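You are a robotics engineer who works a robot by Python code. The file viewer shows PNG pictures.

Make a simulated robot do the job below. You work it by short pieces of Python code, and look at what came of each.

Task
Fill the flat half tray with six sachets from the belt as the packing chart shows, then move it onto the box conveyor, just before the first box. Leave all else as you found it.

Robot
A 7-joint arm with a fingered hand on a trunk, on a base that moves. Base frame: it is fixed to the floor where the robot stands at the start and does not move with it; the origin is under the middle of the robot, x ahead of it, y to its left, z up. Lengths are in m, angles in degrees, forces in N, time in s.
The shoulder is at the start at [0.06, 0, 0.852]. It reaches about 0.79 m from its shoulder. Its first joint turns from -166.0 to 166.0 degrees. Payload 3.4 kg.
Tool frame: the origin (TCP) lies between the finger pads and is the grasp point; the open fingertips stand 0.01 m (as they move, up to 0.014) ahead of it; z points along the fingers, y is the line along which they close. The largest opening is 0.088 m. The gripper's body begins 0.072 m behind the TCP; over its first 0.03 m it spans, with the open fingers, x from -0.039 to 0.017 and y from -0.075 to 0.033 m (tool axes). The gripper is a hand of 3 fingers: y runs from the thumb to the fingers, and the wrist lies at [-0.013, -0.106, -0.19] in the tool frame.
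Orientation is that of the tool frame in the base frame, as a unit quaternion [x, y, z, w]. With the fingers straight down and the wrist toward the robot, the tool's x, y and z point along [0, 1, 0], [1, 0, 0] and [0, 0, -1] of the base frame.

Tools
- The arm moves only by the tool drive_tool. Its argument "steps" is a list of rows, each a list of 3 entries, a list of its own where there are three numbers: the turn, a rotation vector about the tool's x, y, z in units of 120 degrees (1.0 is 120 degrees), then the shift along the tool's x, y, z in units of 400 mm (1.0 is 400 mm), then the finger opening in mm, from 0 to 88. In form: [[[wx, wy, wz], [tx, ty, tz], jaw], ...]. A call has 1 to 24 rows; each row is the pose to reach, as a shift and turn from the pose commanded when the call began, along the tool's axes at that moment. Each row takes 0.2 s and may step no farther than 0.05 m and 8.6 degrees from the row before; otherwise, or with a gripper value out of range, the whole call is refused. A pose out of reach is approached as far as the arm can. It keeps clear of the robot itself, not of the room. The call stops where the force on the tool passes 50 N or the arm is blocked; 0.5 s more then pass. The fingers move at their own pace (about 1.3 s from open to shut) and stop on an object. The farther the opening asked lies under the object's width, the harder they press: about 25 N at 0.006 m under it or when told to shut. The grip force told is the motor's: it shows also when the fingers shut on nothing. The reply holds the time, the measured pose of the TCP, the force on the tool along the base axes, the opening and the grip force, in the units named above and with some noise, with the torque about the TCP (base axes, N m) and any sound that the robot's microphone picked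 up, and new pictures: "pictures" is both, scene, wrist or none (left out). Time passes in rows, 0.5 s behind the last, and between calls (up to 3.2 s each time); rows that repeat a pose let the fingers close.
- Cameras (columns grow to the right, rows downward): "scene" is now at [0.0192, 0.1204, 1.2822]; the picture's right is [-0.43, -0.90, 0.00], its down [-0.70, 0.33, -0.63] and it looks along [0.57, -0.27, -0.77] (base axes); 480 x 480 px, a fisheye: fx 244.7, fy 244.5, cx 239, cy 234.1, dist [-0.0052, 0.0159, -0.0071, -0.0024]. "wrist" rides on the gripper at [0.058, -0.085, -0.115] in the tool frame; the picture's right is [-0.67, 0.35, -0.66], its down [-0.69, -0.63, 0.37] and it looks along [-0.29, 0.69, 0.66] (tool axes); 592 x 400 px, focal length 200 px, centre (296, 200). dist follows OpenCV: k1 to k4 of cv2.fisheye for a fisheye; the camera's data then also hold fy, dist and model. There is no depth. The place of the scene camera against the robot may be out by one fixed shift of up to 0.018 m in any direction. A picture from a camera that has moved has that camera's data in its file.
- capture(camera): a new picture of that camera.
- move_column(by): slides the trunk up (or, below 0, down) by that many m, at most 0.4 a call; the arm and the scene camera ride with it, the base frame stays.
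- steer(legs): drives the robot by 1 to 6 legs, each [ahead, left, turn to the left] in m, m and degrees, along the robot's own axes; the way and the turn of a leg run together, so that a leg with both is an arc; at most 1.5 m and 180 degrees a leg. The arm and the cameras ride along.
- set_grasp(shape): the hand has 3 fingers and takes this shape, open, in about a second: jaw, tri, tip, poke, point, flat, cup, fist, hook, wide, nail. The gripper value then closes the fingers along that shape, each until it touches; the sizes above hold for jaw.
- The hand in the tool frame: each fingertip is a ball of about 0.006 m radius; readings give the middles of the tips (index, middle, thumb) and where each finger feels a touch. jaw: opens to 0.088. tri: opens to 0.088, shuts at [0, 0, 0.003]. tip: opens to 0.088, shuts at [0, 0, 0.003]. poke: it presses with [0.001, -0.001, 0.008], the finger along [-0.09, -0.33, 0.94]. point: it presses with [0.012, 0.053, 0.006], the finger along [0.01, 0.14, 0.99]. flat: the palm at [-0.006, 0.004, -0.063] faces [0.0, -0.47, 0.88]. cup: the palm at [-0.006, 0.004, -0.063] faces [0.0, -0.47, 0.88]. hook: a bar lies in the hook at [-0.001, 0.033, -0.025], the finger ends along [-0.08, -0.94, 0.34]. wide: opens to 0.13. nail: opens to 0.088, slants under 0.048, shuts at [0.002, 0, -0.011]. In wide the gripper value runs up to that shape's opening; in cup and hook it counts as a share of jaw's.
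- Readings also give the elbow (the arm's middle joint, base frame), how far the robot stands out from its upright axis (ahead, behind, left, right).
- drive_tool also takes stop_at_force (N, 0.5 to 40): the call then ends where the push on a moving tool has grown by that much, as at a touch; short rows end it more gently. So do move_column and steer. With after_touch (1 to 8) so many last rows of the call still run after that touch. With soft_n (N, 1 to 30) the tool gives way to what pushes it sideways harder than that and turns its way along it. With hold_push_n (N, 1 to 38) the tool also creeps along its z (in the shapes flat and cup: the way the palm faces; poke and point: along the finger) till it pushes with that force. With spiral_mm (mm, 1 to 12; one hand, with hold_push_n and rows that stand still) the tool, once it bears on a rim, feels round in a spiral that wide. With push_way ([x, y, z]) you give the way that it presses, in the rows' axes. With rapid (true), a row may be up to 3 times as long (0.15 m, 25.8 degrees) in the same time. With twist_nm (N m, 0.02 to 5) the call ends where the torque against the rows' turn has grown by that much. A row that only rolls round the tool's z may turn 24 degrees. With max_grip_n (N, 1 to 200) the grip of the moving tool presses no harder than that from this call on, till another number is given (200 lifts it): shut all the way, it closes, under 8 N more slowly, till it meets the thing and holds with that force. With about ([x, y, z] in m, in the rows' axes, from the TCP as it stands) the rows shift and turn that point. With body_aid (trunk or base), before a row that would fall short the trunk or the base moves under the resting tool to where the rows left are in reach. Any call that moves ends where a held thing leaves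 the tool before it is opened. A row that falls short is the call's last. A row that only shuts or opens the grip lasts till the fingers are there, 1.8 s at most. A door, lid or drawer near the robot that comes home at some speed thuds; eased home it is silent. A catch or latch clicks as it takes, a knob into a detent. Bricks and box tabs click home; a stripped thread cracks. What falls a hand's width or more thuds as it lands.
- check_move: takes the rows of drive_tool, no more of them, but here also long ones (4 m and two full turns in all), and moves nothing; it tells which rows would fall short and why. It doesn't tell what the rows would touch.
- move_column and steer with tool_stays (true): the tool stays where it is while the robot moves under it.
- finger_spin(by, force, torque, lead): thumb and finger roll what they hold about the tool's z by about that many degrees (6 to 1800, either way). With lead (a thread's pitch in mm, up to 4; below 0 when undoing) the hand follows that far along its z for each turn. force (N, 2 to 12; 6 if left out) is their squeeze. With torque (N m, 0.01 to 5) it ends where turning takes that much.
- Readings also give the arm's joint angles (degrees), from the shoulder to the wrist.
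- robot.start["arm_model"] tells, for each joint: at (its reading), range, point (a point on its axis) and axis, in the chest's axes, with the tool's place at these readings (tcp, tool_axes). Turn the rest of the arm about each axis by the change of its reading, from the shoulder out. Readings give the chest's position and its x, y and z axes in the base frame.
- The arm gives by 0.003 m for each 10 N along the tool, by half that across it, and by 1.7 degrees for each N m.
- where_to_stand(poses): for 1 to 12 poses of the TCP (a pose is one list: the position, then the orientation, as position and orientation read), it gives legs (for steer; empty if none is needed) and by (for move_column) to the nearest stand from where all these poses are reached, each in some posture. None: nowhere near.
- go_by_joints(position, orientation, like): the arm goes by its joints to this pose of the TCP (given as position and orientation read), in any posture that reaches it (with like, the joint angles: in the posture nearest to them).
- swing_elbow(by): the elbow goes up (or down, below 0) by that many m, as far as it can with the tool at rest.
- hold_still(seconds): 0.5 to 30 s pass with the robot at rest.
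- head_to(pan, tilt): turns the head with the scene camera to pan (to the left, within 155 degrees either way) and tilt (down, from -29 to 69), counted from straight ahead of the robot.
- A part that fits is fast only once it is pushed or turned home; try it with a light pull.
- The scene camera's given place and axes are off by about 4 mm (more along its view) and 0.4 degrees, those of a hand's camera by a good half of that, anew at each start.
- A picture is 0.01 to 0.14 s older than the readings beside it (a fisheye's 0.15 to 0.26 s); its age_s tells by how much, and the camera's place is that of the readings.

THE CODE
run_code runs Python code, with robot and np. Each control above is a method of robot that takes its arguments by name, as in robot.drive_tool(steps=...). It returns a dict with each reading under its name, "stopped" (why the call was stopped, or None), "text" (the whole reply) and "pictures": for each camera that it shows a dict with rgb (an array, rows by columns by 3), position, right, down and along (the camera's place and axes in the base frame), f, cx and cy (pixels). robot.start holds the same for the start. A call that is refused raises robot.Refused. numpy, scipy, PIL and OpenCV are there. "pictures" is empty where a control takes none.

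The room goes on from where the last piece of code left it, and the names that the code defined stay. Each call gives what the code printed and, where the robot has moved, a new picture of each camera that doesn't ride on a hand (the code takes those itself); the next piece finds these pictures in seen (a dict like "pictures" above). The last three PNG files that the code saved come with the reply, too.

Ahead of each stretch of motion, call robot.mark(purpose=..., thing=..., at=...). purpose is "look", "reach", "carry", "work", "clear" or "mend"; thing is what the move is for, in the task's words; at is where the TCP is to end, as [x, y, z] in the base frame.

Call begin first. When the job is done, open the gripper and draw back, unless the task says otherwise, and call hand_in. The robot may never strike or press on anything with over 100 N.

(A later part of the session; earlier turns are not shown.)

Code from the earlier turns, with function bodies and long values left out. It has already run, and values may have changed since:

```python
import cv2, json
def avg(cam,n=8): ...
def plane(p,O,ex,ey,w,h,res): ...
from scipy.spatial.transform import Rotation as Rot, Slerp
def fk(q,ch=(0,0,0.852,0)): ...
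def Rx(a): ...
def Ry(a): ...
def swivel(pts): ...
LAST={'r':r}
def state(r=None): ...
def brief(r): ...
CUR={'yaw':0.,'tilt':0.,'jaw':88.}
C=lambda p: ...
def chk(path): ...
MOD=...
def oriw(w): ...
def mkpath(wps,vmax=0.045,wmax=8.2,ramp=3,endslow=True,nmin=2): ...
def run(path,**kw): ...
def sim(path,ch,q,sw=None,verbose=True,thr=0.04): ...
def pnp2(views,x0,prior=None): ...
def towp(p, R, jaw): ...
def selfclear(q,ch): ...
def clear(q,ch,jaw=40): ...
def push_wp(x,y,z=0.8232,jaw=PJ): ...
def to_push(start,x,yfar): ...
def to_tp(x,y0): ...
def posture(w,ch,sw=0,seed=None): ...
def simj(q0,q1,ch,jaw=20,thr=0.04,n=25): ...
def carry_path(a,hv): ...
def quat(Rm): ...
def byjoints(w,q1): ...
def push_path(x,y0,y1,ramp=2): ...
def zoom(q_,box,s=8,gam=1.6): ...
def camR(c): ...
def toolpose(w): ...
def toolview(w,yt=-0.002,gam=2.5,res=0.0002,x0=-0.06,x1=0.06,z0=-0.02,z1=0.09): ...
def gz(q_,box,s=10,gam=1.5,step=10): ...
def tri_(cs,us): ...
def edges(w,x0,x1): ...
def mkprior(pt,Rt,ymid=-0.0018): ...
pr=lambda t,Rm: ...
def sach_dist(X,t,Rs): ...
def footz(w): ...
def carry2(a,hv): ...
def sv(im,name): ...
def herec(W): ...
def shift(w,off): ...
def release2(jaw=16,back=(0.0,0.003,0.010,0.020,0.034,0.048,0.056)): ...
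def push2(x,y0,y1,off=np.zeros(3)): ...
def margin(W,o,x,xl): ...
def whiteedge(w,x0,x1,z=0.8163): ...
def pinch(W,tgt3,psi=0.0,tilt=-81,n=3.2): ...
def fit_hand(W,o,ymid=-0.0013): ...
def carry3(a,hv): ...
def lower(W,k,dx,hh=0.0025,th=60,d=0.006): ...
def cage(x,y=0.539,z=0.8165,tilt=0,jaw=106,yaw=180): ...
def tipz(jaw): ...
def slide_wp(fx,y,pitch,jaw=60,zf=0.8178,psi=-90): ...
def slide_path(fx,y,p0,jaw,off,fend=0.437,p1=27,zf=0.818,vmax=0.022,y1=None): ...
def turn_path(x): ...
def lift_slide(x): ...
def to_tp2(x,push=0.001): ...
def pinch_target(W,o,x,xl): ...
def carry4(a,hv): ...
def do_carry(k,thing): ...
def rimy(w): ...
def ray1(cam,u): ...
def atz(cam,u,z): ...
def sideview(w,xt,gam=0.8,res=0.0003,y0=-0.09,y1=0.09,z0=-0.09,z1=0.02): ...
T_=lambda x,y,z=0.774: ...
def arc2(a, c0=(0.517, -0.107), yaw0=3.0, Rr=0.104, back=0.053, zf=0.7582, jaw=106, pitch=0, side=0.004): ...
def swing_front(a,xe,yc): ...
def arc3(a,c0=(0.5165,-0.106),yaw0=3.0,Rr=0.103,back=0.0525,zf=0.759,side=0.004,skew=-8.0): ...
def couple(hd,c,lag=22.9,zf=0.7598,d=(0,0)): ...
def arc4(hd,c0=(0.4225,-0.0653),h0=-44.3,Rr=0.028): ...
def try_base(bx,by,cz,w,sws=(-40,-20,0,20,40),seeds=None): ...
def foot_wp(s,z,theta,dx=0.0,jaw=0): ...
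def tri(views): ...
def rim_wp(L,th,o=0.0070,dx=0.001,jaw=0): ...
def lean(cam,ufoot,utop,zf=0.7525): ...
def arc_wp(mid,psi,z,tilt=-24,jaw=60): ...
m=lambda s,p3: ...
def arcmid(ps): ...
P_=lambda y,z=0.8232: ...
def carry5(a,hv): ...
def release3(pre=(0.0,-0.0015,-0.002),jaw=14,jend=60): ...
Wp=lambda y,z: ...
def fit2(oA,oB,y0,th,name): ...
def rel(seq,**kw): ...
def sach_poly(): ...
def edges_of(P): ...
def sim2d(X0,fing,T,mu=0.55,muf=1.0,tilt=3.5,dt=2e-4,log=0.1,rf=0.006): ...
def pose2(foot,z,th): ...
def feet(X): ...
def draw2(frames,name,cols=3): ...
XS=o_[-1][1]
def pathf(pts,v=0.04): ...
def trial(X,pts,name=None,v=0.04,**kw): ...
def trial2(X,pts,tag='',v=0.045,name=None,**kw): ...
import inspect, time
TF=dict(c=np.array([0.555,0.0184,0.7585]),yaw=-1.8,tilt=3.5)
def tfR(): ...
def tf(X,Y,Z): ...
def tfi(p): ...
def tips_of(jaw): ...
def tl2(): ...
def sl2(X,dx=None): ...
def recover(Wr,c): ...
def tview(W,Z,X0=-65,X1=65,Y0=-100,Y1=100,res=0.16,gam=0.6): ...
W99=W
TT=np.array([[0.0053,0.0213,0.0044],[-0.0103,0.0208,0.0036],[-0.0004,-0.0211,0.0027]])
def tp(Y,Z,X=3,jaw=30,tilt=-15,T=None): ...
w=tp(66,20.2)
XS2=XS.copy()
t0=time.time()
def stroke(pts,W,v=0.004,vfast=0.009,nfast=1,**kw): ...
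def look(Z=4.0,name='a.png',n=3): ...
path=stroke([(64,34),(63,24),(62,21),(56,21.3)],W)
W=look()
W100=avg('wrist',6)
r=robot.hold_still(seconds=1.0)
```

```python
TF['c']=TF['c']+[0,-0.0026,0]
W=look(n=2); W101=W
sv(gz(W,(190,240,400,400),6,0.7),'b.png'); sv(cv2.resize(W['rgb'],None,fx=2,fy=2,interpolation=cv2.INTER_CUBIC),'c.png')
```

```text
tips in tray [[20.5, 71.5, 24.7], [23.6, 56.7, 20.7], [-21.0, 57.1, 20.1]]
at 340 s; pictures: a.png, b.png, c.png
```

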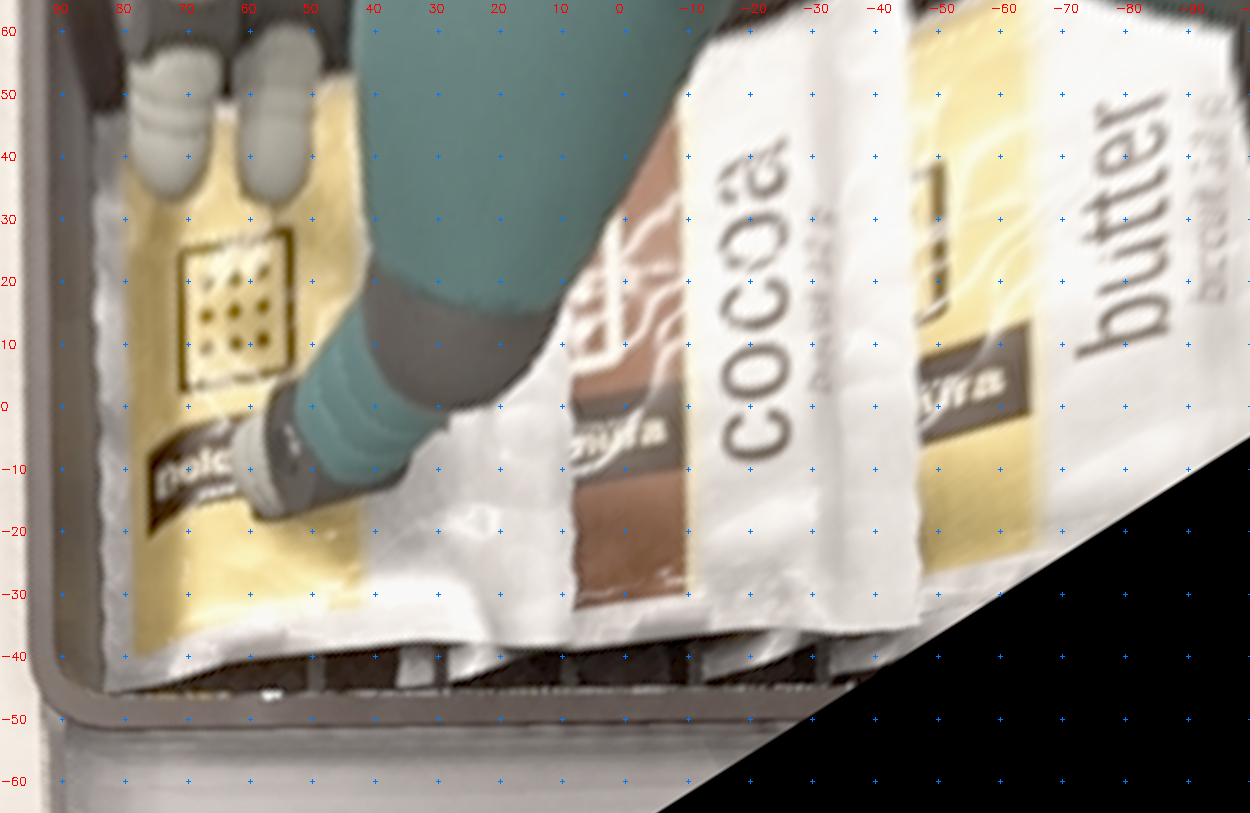

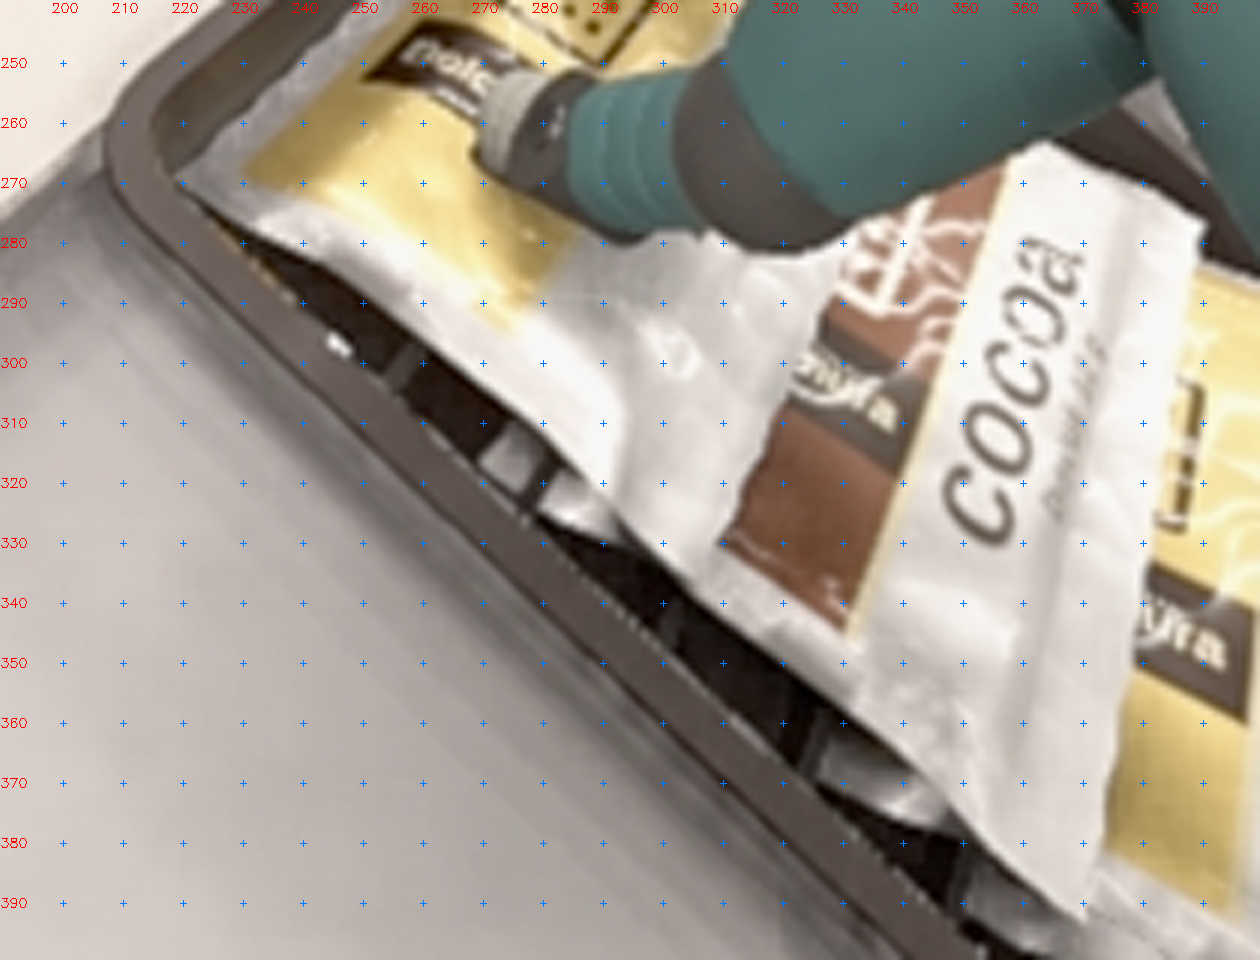

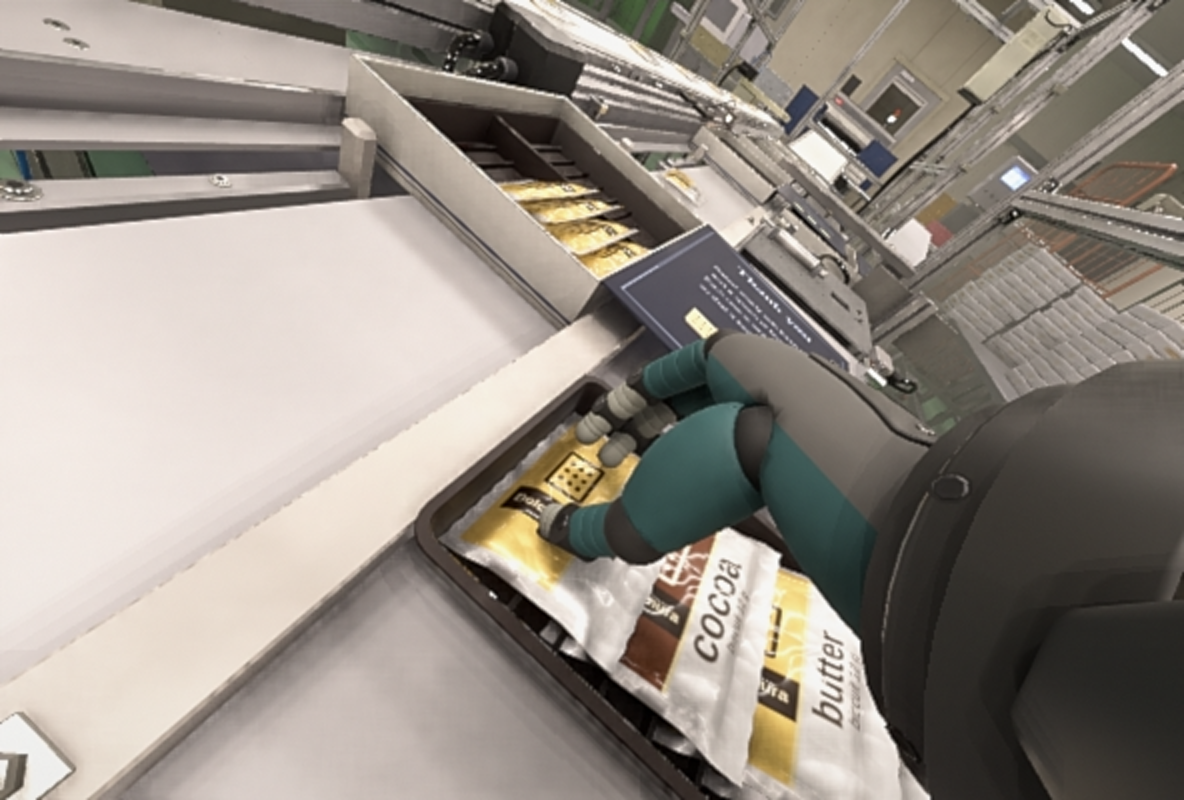

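```python
sv(gz(W101,(255,255,410,400),8,1.3),'a.png')
sv(gz(W99,(245,255,400,400),8,1.3),'b.png')
sv(gz(W101,(205,185,350,300),9,0.9),'c.png')
```

```text
at 340 s; pictures: a.png, b.png, c.png
```

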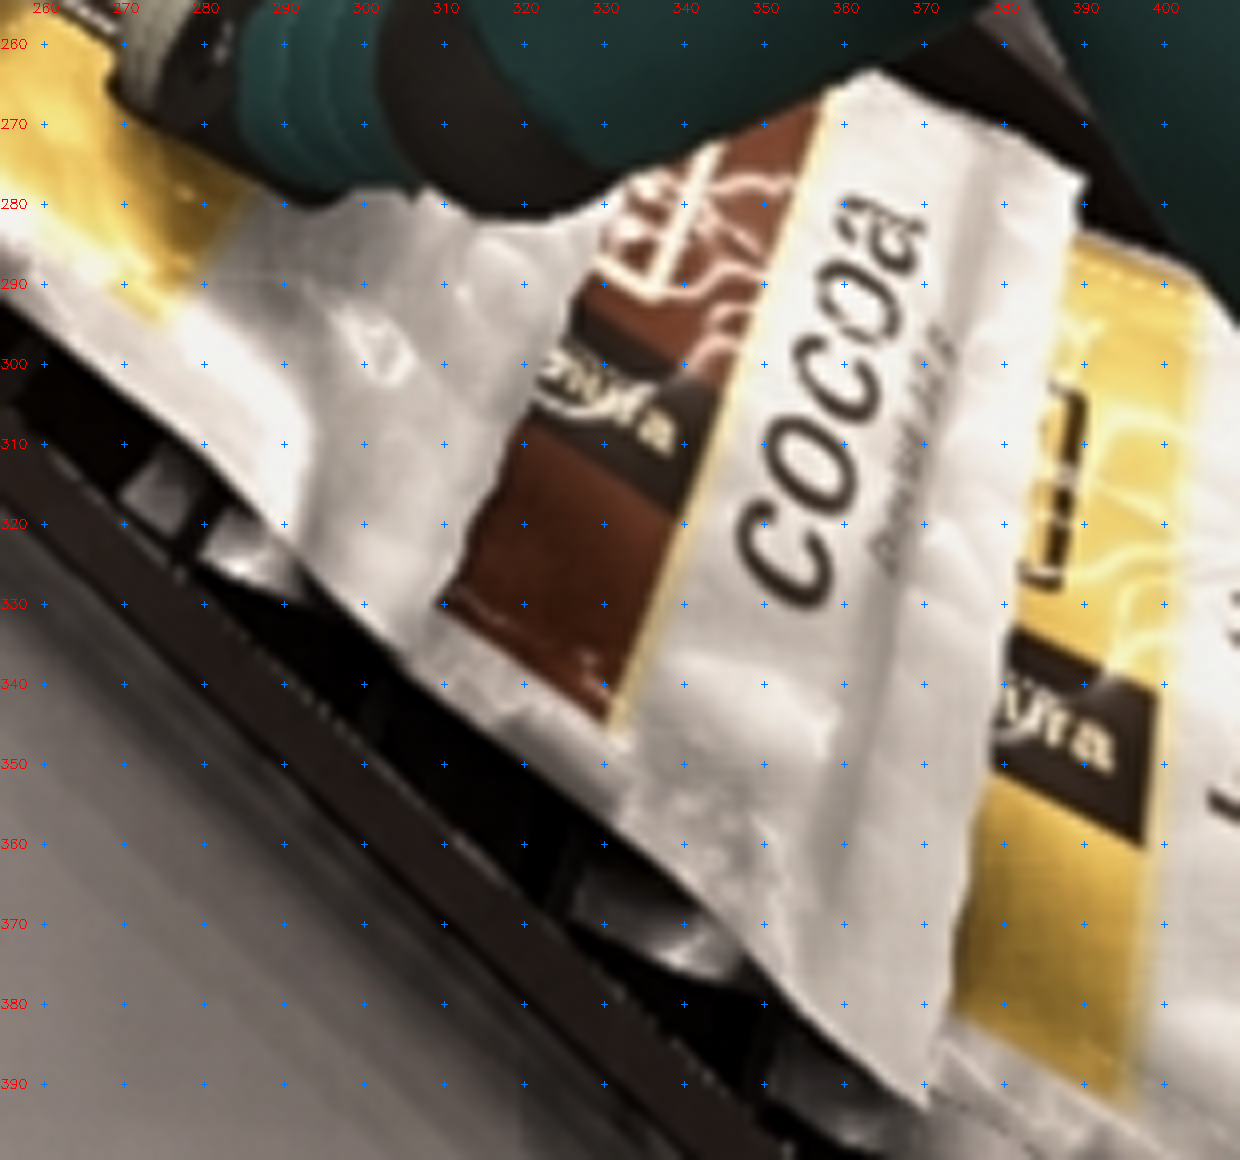

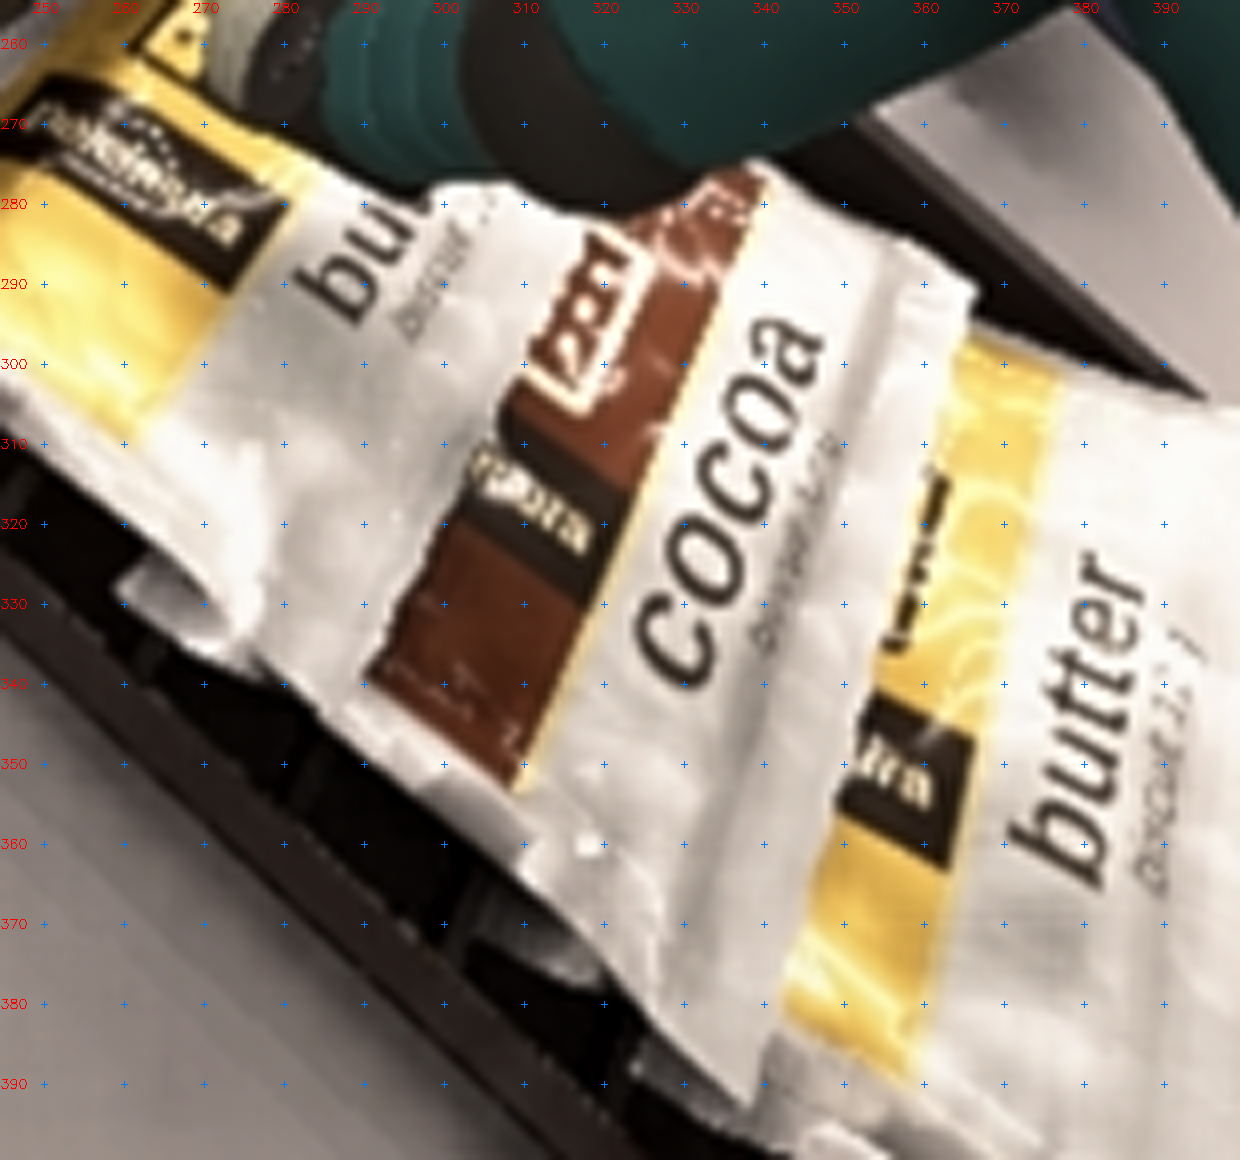

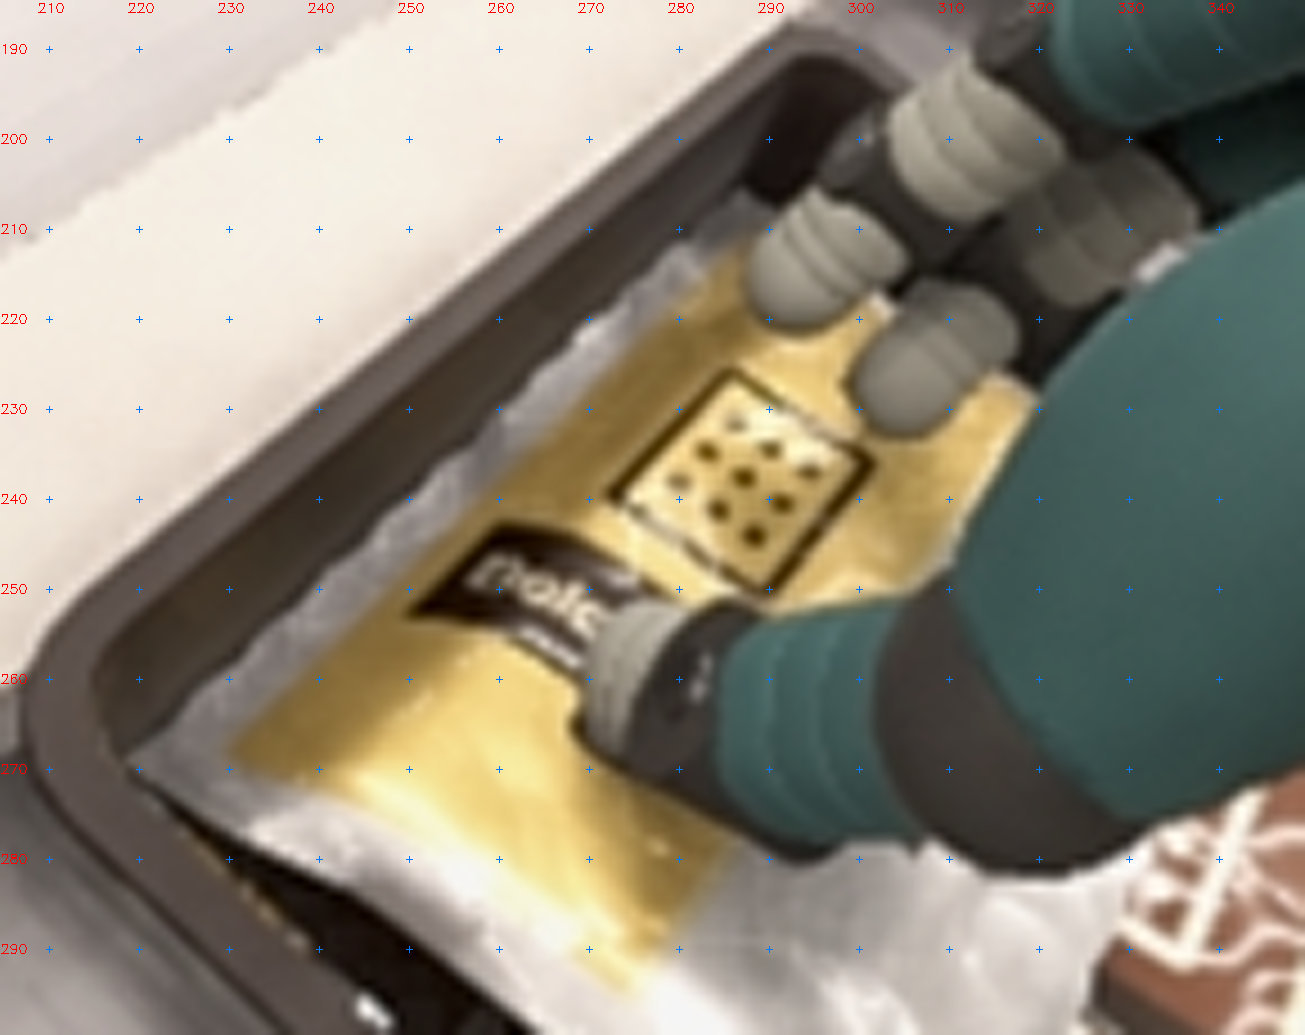

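```python
def fitS(W,o,Y,Z,th,dy=0,tag=''):
    x0=np.r_[tf(0,Y,Z),Rot.from_matrix(tfR()@Rx(-th)).as_rotvec()]
    t,Rs=pnp2([(C(W),o,1)],x0); t=t+[0,dy,0]
    print(tag,'centre',tfi(t).round(1),'rot',Rot.from_matrix(tfR().T@Rs).as_euler('xyz',degrees=True).round(1),'corners',{k:tfi(t+Rs@MOD[k]).round(1).tolist() for k in('c1','c2','c3','c4')}); return t,Rs
fitS(W99,dict(c4=(338.5,393.3),c3=(366.7,290.5),c1=(258.8,328.2),y2=(308.7,353.5),b1=(323.8,315.7),b2=(318,331)),3,13,10,-0.0026,'4 before')
fitS(W101,dict(c4=(370.5,393),c3=(390.3,277),y2=(330.5,346),b1=(345.3,303),b2=(339,319),c1=(268,318.5)),3,13,10,0.001,'4 now')
fitS(W99,dict(c1=(213.3,290.5),c2=(276,226.5),b1=(281,279.7),b2=(273,291.3),b3=(241.5,274.5),y1=(223,290),c4=(283.5,344)),51,12,17,-0.0026,'5 before')
fitS(W101,dict(c1=(218.5,269.5),c2=(287,205),l1=(286,225.3),l2=(302,235.7),l3=(289.5,251.5),l4=(271.7,239.7),b3=(250,253),b4=(260,243),y1=(229.5,268),c4=(304.5,337)),51,12,17,0.001,'5 now')
fitS(W99,dict(c1=(303,371),b1=(366.5,347),b2=(363,363.5),y2=(359,390.5),y4=(377.5,300.5),c3=(409.5,310)),-43,19,31,-0.0026,'3 before')
fitS(W101,dict(c1=(325.5,367.5),b1=(399.3,341),b2=(397.5,360.5),y2=(396,393.5),y4=(405,290)),-43,19,31,0.001,'3 now')
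```

```text
res [-0.4  0.3  0.1 -0.1 -0.1  0.3  0.8 -0.3 -0.3  0.6  0.1 -1. ]
4 before centre [ 2.5  1.4 14.2] rot [-16.    1.9  -1.7] corners {'c1': [-43.6, 37.3, 6.0], 'c2': [49.5, 35.4, 2.6], 'c3': [48.8, -33.5, 22.3], 'c4': [-45.0, -31.6, 25.7]}
res [-0.   0.9  0.  -0.3  0.4 -0.9 -1.5  0.6 -0.1 -0.4  0.6  0. ]
4 now centre [ 2.6  1.7 10.2] rot [-21.    1.9  -1.3] corners {'c1': [-43.9, 36.2, -1.1], 'c2': [49.2, 35.1, -4.6], 'c3': [49.2, -31.9, 21.1], 'c4': [-44.6, -30.7, 24.6]}
res [ 1.9  0.2  0.   0.2 -1.1 -0.1 -0.8 -0.1 -0.7 -0.7  0.2 -0.4  0.8  0.8]
5 before centre [ 3.6 50.6 10.1] rot [-18.   -1.9  -0.2] corners {'c1': [-42.8, 84.8, -2.6], 'c2': [50.3, 85.5, 0.3], 'c3': [50.0, 17.3, 22.4], 'c4': [-43.8, 16.6, 19.5]}
res [ 1.   0.2 -0.1  0.9 -0.4 -0.3  0.1 -0.   0.6  0.2  0.3 -0.5 -0.3 -0.3 -0.4 -1.7 -0.2  1.  -0.3  0.1]
5 now centre [ 3.4 49.6  7.8] rot [-12.5  -0.7   0.5] corners {'c1': [-43.7, 84.2, -0.5], 'c2': [49.5, 86.0, 0.4], 'c3': [50.6, 15.9, 15.9], 'c4': [-43.3, 14.2, 15.0]}
res [-0.1 -0.1 -0.2 -0.1  0.2 -0.2 -0.1  0.3  0.8  1.  -0.4 -0.7]
3 before centre [  4.4 -42.4  20.2] rot [-34.5   0.3  -0.5] corners {'c1': [-42.3, -12.5, 0.2], 'c2': [50.9, -12.4, -0.9], 'c3': [51.3, -71.6, 39.7], 'c4': [-42.6, -71.6, 40.8]}
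res [-0.  -0.  -0.5  0.2  0.2 -0.1  0.1 -0.   0.1 -0.1]
3 now centre [  6.8 -44.1  16.3] rot [-28.4  -1.2   1.8] corners {'c1': [-40.6, -14.0, -1.7], 'c2': [52.5, -10.2, -0.2], 'c3': [54.3, -73.3, 33.9], 'c4': [-39.4, -77.1, 32.3]}
at 340 s; pictures: none, as the robot has not moved
```

```python
keys=[k for k in ['W%d'%i for i in range(0,99)] if k in globals()]
ims=[]
for k in keys:
    im=cv2.resize(globals()[k]['rgb'][100:340,180:460],(140,120),interpolation=cv2.INTER_AREA).copy(); cv2.putText(im,k,(2,12),0,0.45,(255,0,0),1); ims.append(im)
while len(ims)%11: ims.append(np.zeros_like(ims[0]))
sv(np.vstack([np.hstack(ims[i:i+11]) for i in range(0,len(ims),11)]),'a.png')
```

```text
at 340 s; pictures: a.png
```

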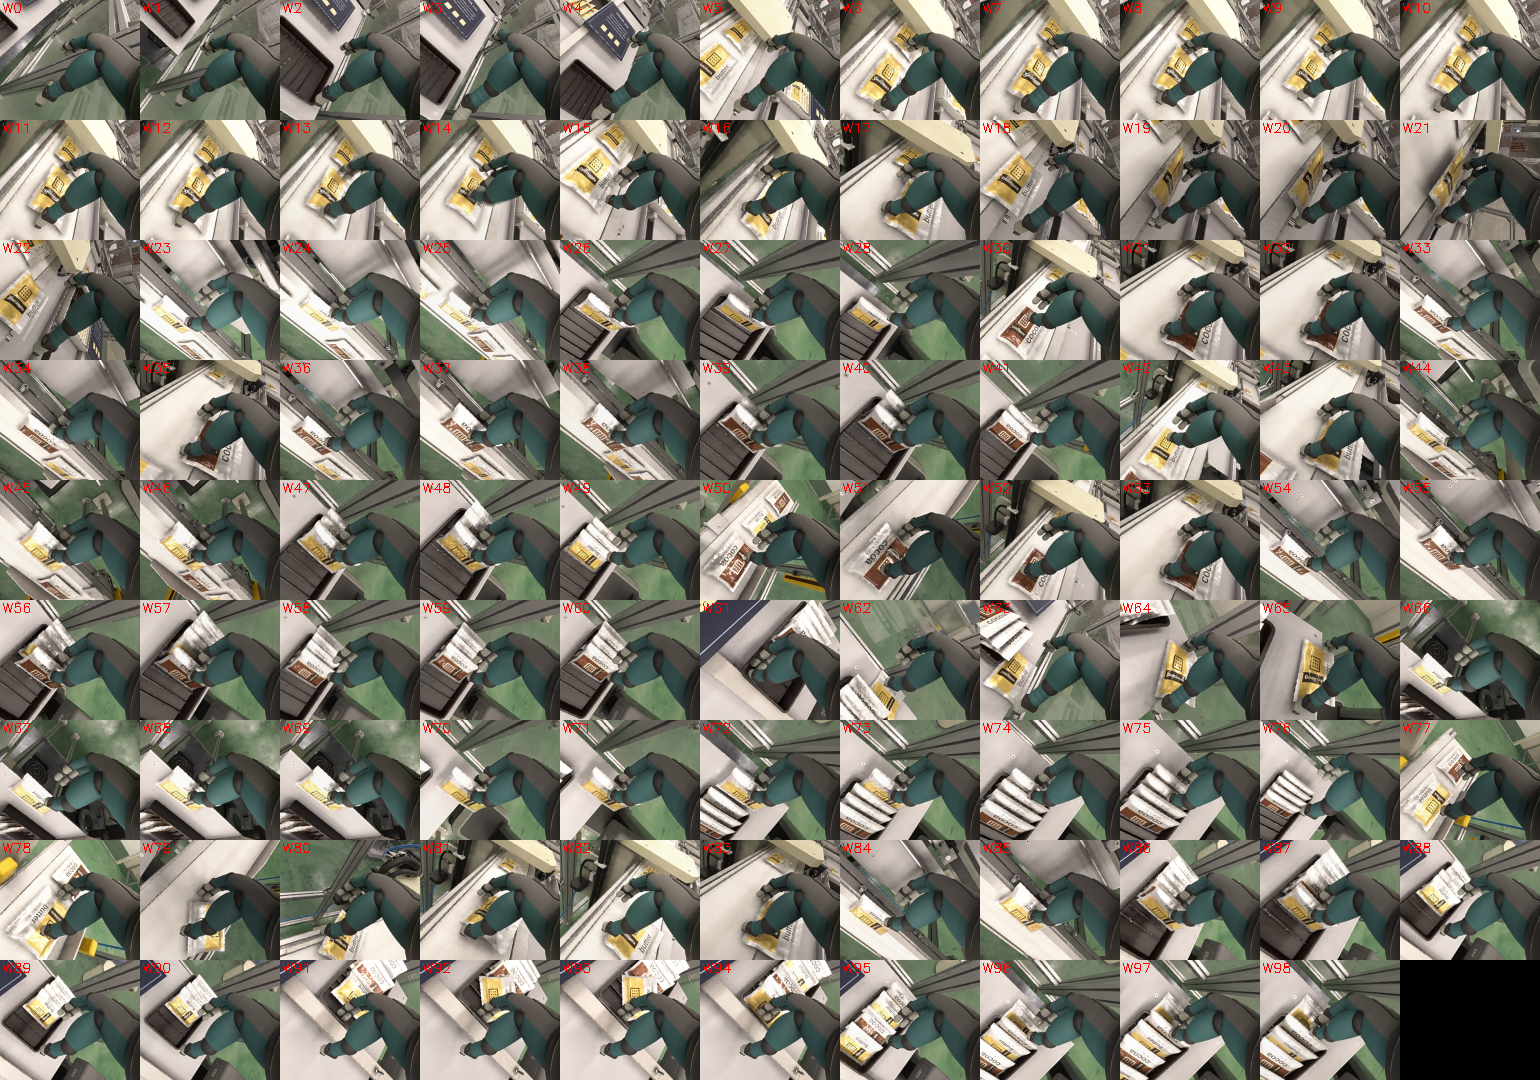

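```python
def fview(W,x=0.005,res=0.00025,y0=-0.01,y1=0.105,z0=-0.085,z1=0.025):
    pt,Rt=toolpose(W); im=plane(C(W),pt+Rt@[x,y0,z0],Rt[:,1],Rt[:,2],y1-y0,z1-z0,res); im=np.ascontiguousarray((255*(im/255.)**0.6).astype(np.uint8))
    for y in np.arange(np.ceil(y0*100),y1*100):
        u=int((y/100-y0)/res); cv2.putText(im,'%d'%(y*10),(u-8,10),0,0.35,(255,0,0),1)
        for z in np.arange(np.ceil(z0*100),z1*100):
            v=int((z/100-z0)/res); cv2.drawMarker(im,(u,v),(255,255,0),cv2.MARKER_CROSS,4,1); cv2.putText(im,'%d'%(z*10),(0,v+4),0,0.35,(255,0,0),1)
    return im
ims=[fview(globals()[k]) for k in ('W1','W5','W15','W80','W82','W99')]
sv(np.vstack([np.hstack(ims[:3]),np.hstack(ims[3:])]),'a.png')
```

```text
at 340 s; pictures: a.png
```

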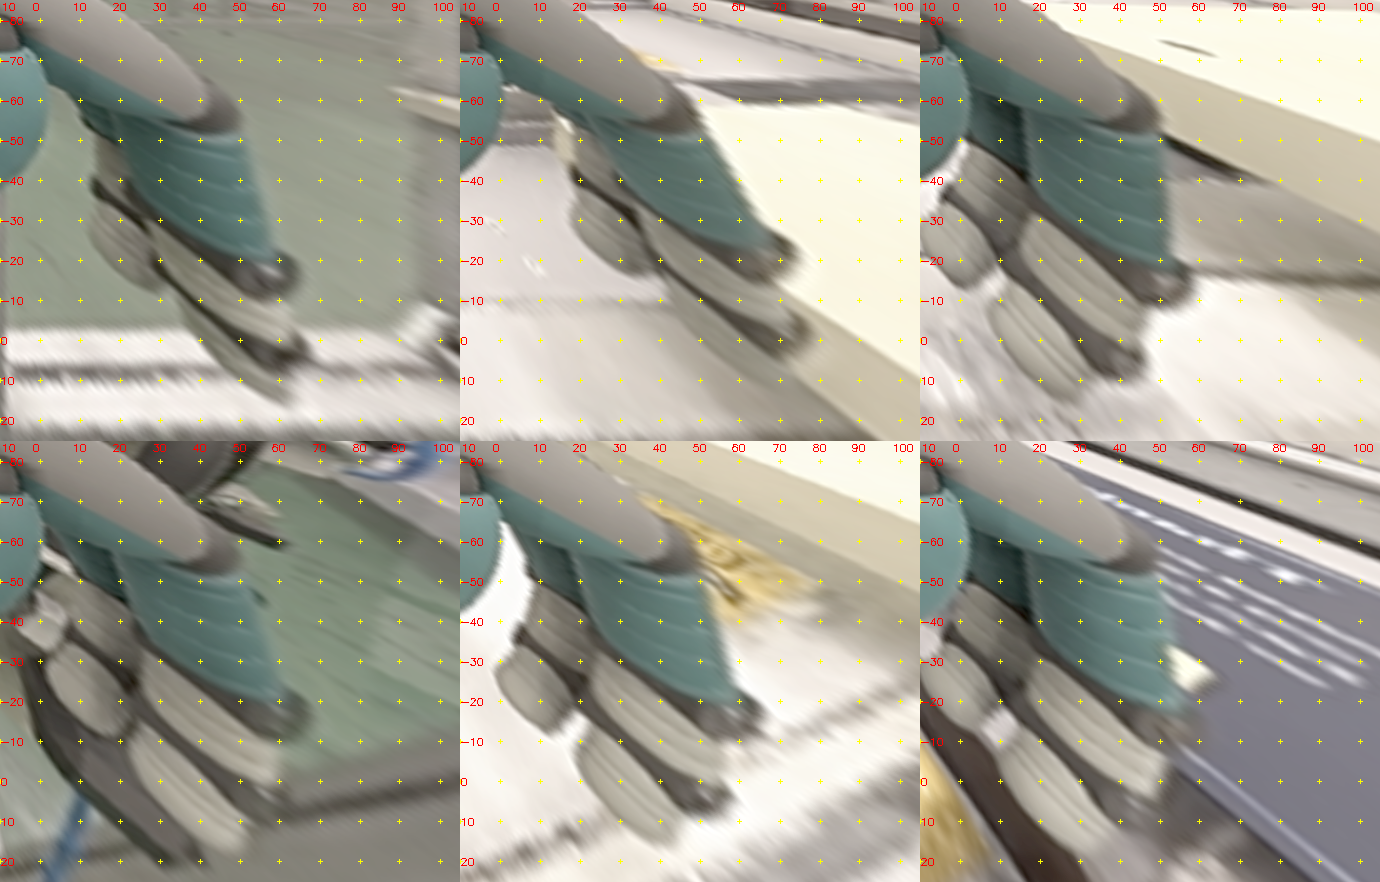

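```python
TN=np.array([[0.005,0.049,0.002],[-0.009,0.05,0.003],[0,-0.05,0.001]])
def npw(Y,Z,X=3.5,jaw=88,tilt=-28,T=None):
    T=TN if T is None else T
    R_=oriw([0,0,0,-90,tilt,jaw,TF['yaw']]); d=T[0]-T[1]; a=R_@d/np.linalg.norm(d); b=tfR()[:,0]
    R_=Rot.from_rotvec(np.cross(a,b)).as_matrix()@R_
    return np.array(towp(tf(X,Y,Z)-R_@(0.5*(T[0]+T[1])),R_,jaw),float)
w1=npw(76,45); print(w1.round(3),[tfi(w1[:3]+oriw(w1)@t).round(1) for t in TN])
p,R,ch,q=state(); h=np.array(towp(p,R,30)); print(h.round(3),swivel(fk(q,ch)[2]))
wps=[h,h+[0,0,0.012,0,0,0,0],h+[0,0.004,0.045,-12,-1,10,0],[0.556,0.12,0.845,-45,-22,70,0],w1+[0,0,0.012,0,0,0,0],w1]
path=mkpath(wps); qe=sim(path,ch,q); chk(path)
sim(np.array([npw(78,30),npw(80,11),npw(60,11),npw(35,13),npw(12,13)]),ch,qe)
for sw in(-25,0,20):
    print(sw,posture(w1,ch,sw,seed=[10,15,0,120,0,50,0.]).round())
```

```text
[   0.568    0.14     0.825 -101.633  -28.414   88.       6.775] [array([10.5, 76. , 45. ]), array([-3.5, 76. , 45. ]), array([ 12.7, 159.9,  97.7])]
[  0.556   0.083   0.78   17.369 -14.857  30.     -5.989] 12.553895106229865
 rows 16 bad 0 qend [108. -64.  85. 105.  53.  88.  60.] qmin [ 81. -64.  66. 104.  52.  18. -92.] qmax [108.  13.  85. 139.  80.  89.  60.] maxstep [ 6. 15.  7.  5.  4.  9. 15.] elbow [0.3  0.29 1.04]
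  near: {'table': (0.034, 'thumb'), 'rail': (0.023, 'tip'), 'tray': (-0.006, 'thumb'), 'mast': (0.017, 'elbow')}
check: every row is in reach
fingertips at the last pose, as now bent (base frame): [[0.572, 0.123, 0.812], [0.557, 0.124, 0.814], [0.571, 0.161, 0.833]]
 rows 5 bad 0 qend [116. -64.  88. 109.  55.  82.  50.] qmin [108. -66.  85. 105.  53.  82.  50.] qmax [116. -64.  89. 109.  56.  88.  60.] maxstep [3. 1. 2. 1. 2. 2. 4.] elbow [0.33 0.27 1.04]
  near: {'table': (0.007, 'tip'), 'rail': (0.008, 'tip'), 'tray': (-0.008, 'pip'), 'stack': (0.032, 'pip')}
-25 [-63.  27. -64. 105.  16.  69.  87.]
0 [-10.  14.  -0. 105.  -8.  68. 106.]
20 [ 38.  23.  56. 105. -27.  72. 121.]
at 344 s; pictures: scene
```

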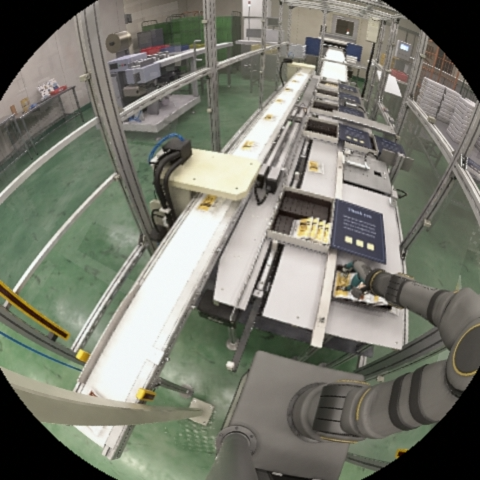

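```python
w1=npw(76,50)
a=mkpath([h,h+[0,0,0.012,0,0,2,0],h+[0,0.004,0.05,-8,-2,40,0],h+[0,0.012,0.075,-20,-4,58,0]],vmax=0.025,ramp=2)
qe=sim(a,ch,q,sw=14)
for sw,seed in((20,[38,23,56,105,-27,72,121.]),(-25,[-63,27,-64,105,16,69,87.])):
    q1=posture(w1,ch,sw,seed=seed); simj(qe,q1,ch,88)
    sim(np.array([npw(78,30),npw(80,11),npw(60,11),npw(35,13),npw(12,13)]),ch,q1)
```

```text
rows 5 bad 0 qend [146.  17. 140. 138.  14.  18.  -5.] qmin [ 90.  13.  75. 138.  14.  18. -92.] qmax [146.  17. 140. 139.  73.  19.  -5.] maxstep [18.  1. 20.  0. 16.  1. 25.] elbow [0.17 0.03 1.18]
  near: {'table': (0.03, 'thumb'), 'rail': (0.021, 'tip'), 'tray': (-0.006, 'tip')}
 joints [146.  17. 140. 138.  14.  18.  -5.] -> [ 39.  23.  57. 105. -27.  73. 121.] near {'rail': (0.021, 'tip'), 'tray': (0.005, 'tip')}
  tcp [[0.56, 0.1, 0.86], [0.56, 0.13, 0.87], [0.55, 0.15, 0.87], [0.55, 0.16, 0.86], [0.56, 0.16, 0.85], [0.56, 0.15, 0.84], [0.57, 0.14, 0.83]]
 rows 5 bad 0 qend [ 46.  24.  53. 109. -30.  67. 113.] qmin [ 36.  23.  53. 105. -31.  67. 113.] qmax [ 46.  27.  57. 109. -27.  73. 124.] maxstep [4. 2. 1. 2. 2. 3. 4.] elbow [0.3  0.01 1.15]
  near: {'table': (0.007, 'tip'), 'rail': (0.008, 'tip'), 'tray': (-0.008, 'pip'), 'stack': (0.032, 'pip')}
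 joints [146.  17. 140. 138.  14.  18.  -5.] -> [-63.  27. -64. 105.  16.  70.  87.] near {'table': (-0.009, 'pip'), 'rail': (-0.009, 'pip'), 'tray': (-0.03, 'palm')}
  tcp [[0.56, 0.1, 0.86], [0.55, 0.13, 0.84], [0.55, 0.15, 0.81], [0.53, 0.16, 0.76], [0.52, 0.14, 0.74], [0.54, 0.13, 0.76], [0.57, 0.14, 0.83]]
 rows 5 bad 0 qend [-53.  29. -63. 109.  18.  63.  76.] qmin [-63.  27. -64. 105.  16.  63.  76.] qmax [-53.  31. -61. 109.  20.  70.  87.] maxstep [3. 2. 2. 2. 2. 3. 3.] elbow [0.31 0.17 1.14]
  near: {'table': (0.007, 'tip'), 'rail': (0.008, 'tip'), 'tray': (-0.008, 'pip'), 'stack': (0.032, 'pip')}
at 344 s; pictures: none, as the robot has not moved
```

```python
a=mkpath([h,h+[0,0,0.012,0,0,2,0],h+[0,0.002,0.045,0,0,58,0],h+[0,0.006,0.07,0,0,58,0]],vmax=0.02,ramp=2)
qe=sim(a,ch,q,sw=13)
q1=posture(w1,ch,20,seed=[38,23,56,105,-27,72,121.]); simj(qe,q1,ch,88)
robot.mark(purpose='mend',thing='butter sachet that lies out of its slot',at=[float(x) for x in w1[:3]])
r=run(a); W102=avg('wrist',2)
p,R,ch,q=state(); simj(q,q1,ch,88)
P_=np.array([fk(q+(q1-q)*t,ch)[0] for t in np.linspace(0,1,20)])
if P_[:,2].min()>0.82:
    r=byjoints(w1,q1); print(r['fingertips']); W=look(); W103=W
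    sv(cv2.resize(W['rgb'],None,fx=2,fy=2,interpolation=cv2.INTER_CUBIC),'b.png')
sv(tview(W102,4),'c.png')
```

```text
rows 5 bad 0 qend [137.  15. 125. 136.  40.  24. -54.] qmin [ 90.  12.  75. 136.  40.  18. -92.] qmax [137.  15. 125. 139.  73.  24. -54.] maxstep [15.  1. 15.  1. 10.  2. 11.] elbow [0.18 0.03 1.18]
  near: {'table': (0.028, 'thumb'), 'rail': (0.019, 'tip'), 'tray': (-0.006, 'tip')}
 joints [137.  15. 125. 136.  40.  24. -54.] -> [ 39.  23.  57. 105. -27.  73. 121.] near {'rail': (0.019, 'tip'), 'tray': (0.004, 'tip')}
  tcp [[0.56, 0.09, 0.85], [0.55, 0.13, 0.86], [0.54, 0.16, 0.87], [0.54, 0.17, 0.87], [0.54, 0.17, 0.85], [0.55, 0.16, 0.84], [0.57, 0.14, 0.83]]
t 345.2 pos [0.5559, 0.0898, 0.8523] q [0.628, 0.767, 0.108, -0.071] F [0.0, 0.4, 0.3] w 0.0823 gf 0.1 stopped None
   joints [86.1, -22.2, 64.3, 135.6, 78.3, 50.0, -77.9] elbow [0.2215, 0.1649, 1.1683] chest [0.1359, 0.081, 0.9214] base [0.1362, 0.0791, -0.3]
   >> joints allow a turn about the tool's z of: [210.0, -200.0]
 joints [ 86. -22.  64. 136.  78.  50. -78.] -> [ 39.  23.  57. 105. -27.  73. 121.] near {'rail': (0.023, 'tip'), 'tray': (0.006, 'tip')}
  tcp [[0.56, 0.09, 0.85], [0.54, 0.14, 0.86], [0.51, 0.17, 0.87], [0.5, 0.18, 0.87], [0.51, 0.17, 0.86], [0.53, 0.16, 0.84], [0.57, 0.14, 0.83]]
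t 349.2 pos [0.5673, 0.1392, 0.8291] q [0.969, -0.042, -0.04, -0.24] F [0.0, -0.2, 0.6] w 0.0823 gf 0.1 stopped None
   joints [34.9, 20.8, 52.0, 104.7, -24.2, 72.7, 118.9] elbow [0.3029, 0.0389, 1.158] chest [0.1361, 0.0809, 0.9218] base [0.1362, 0.0791, -0.3]
[[0.0055, 0.0488, 0.0026], [-0.0091, 0.0496, 0.0035], [-0.0003, -0.0503, 0.0006]]
tips in tray [[10.4, 76.3, 50.5], [-4.2, 76.5, 50.7], [12.0, 159.9, 104.0]]
at 349 s; pictures: scene, a.png, b.png, c.png
```

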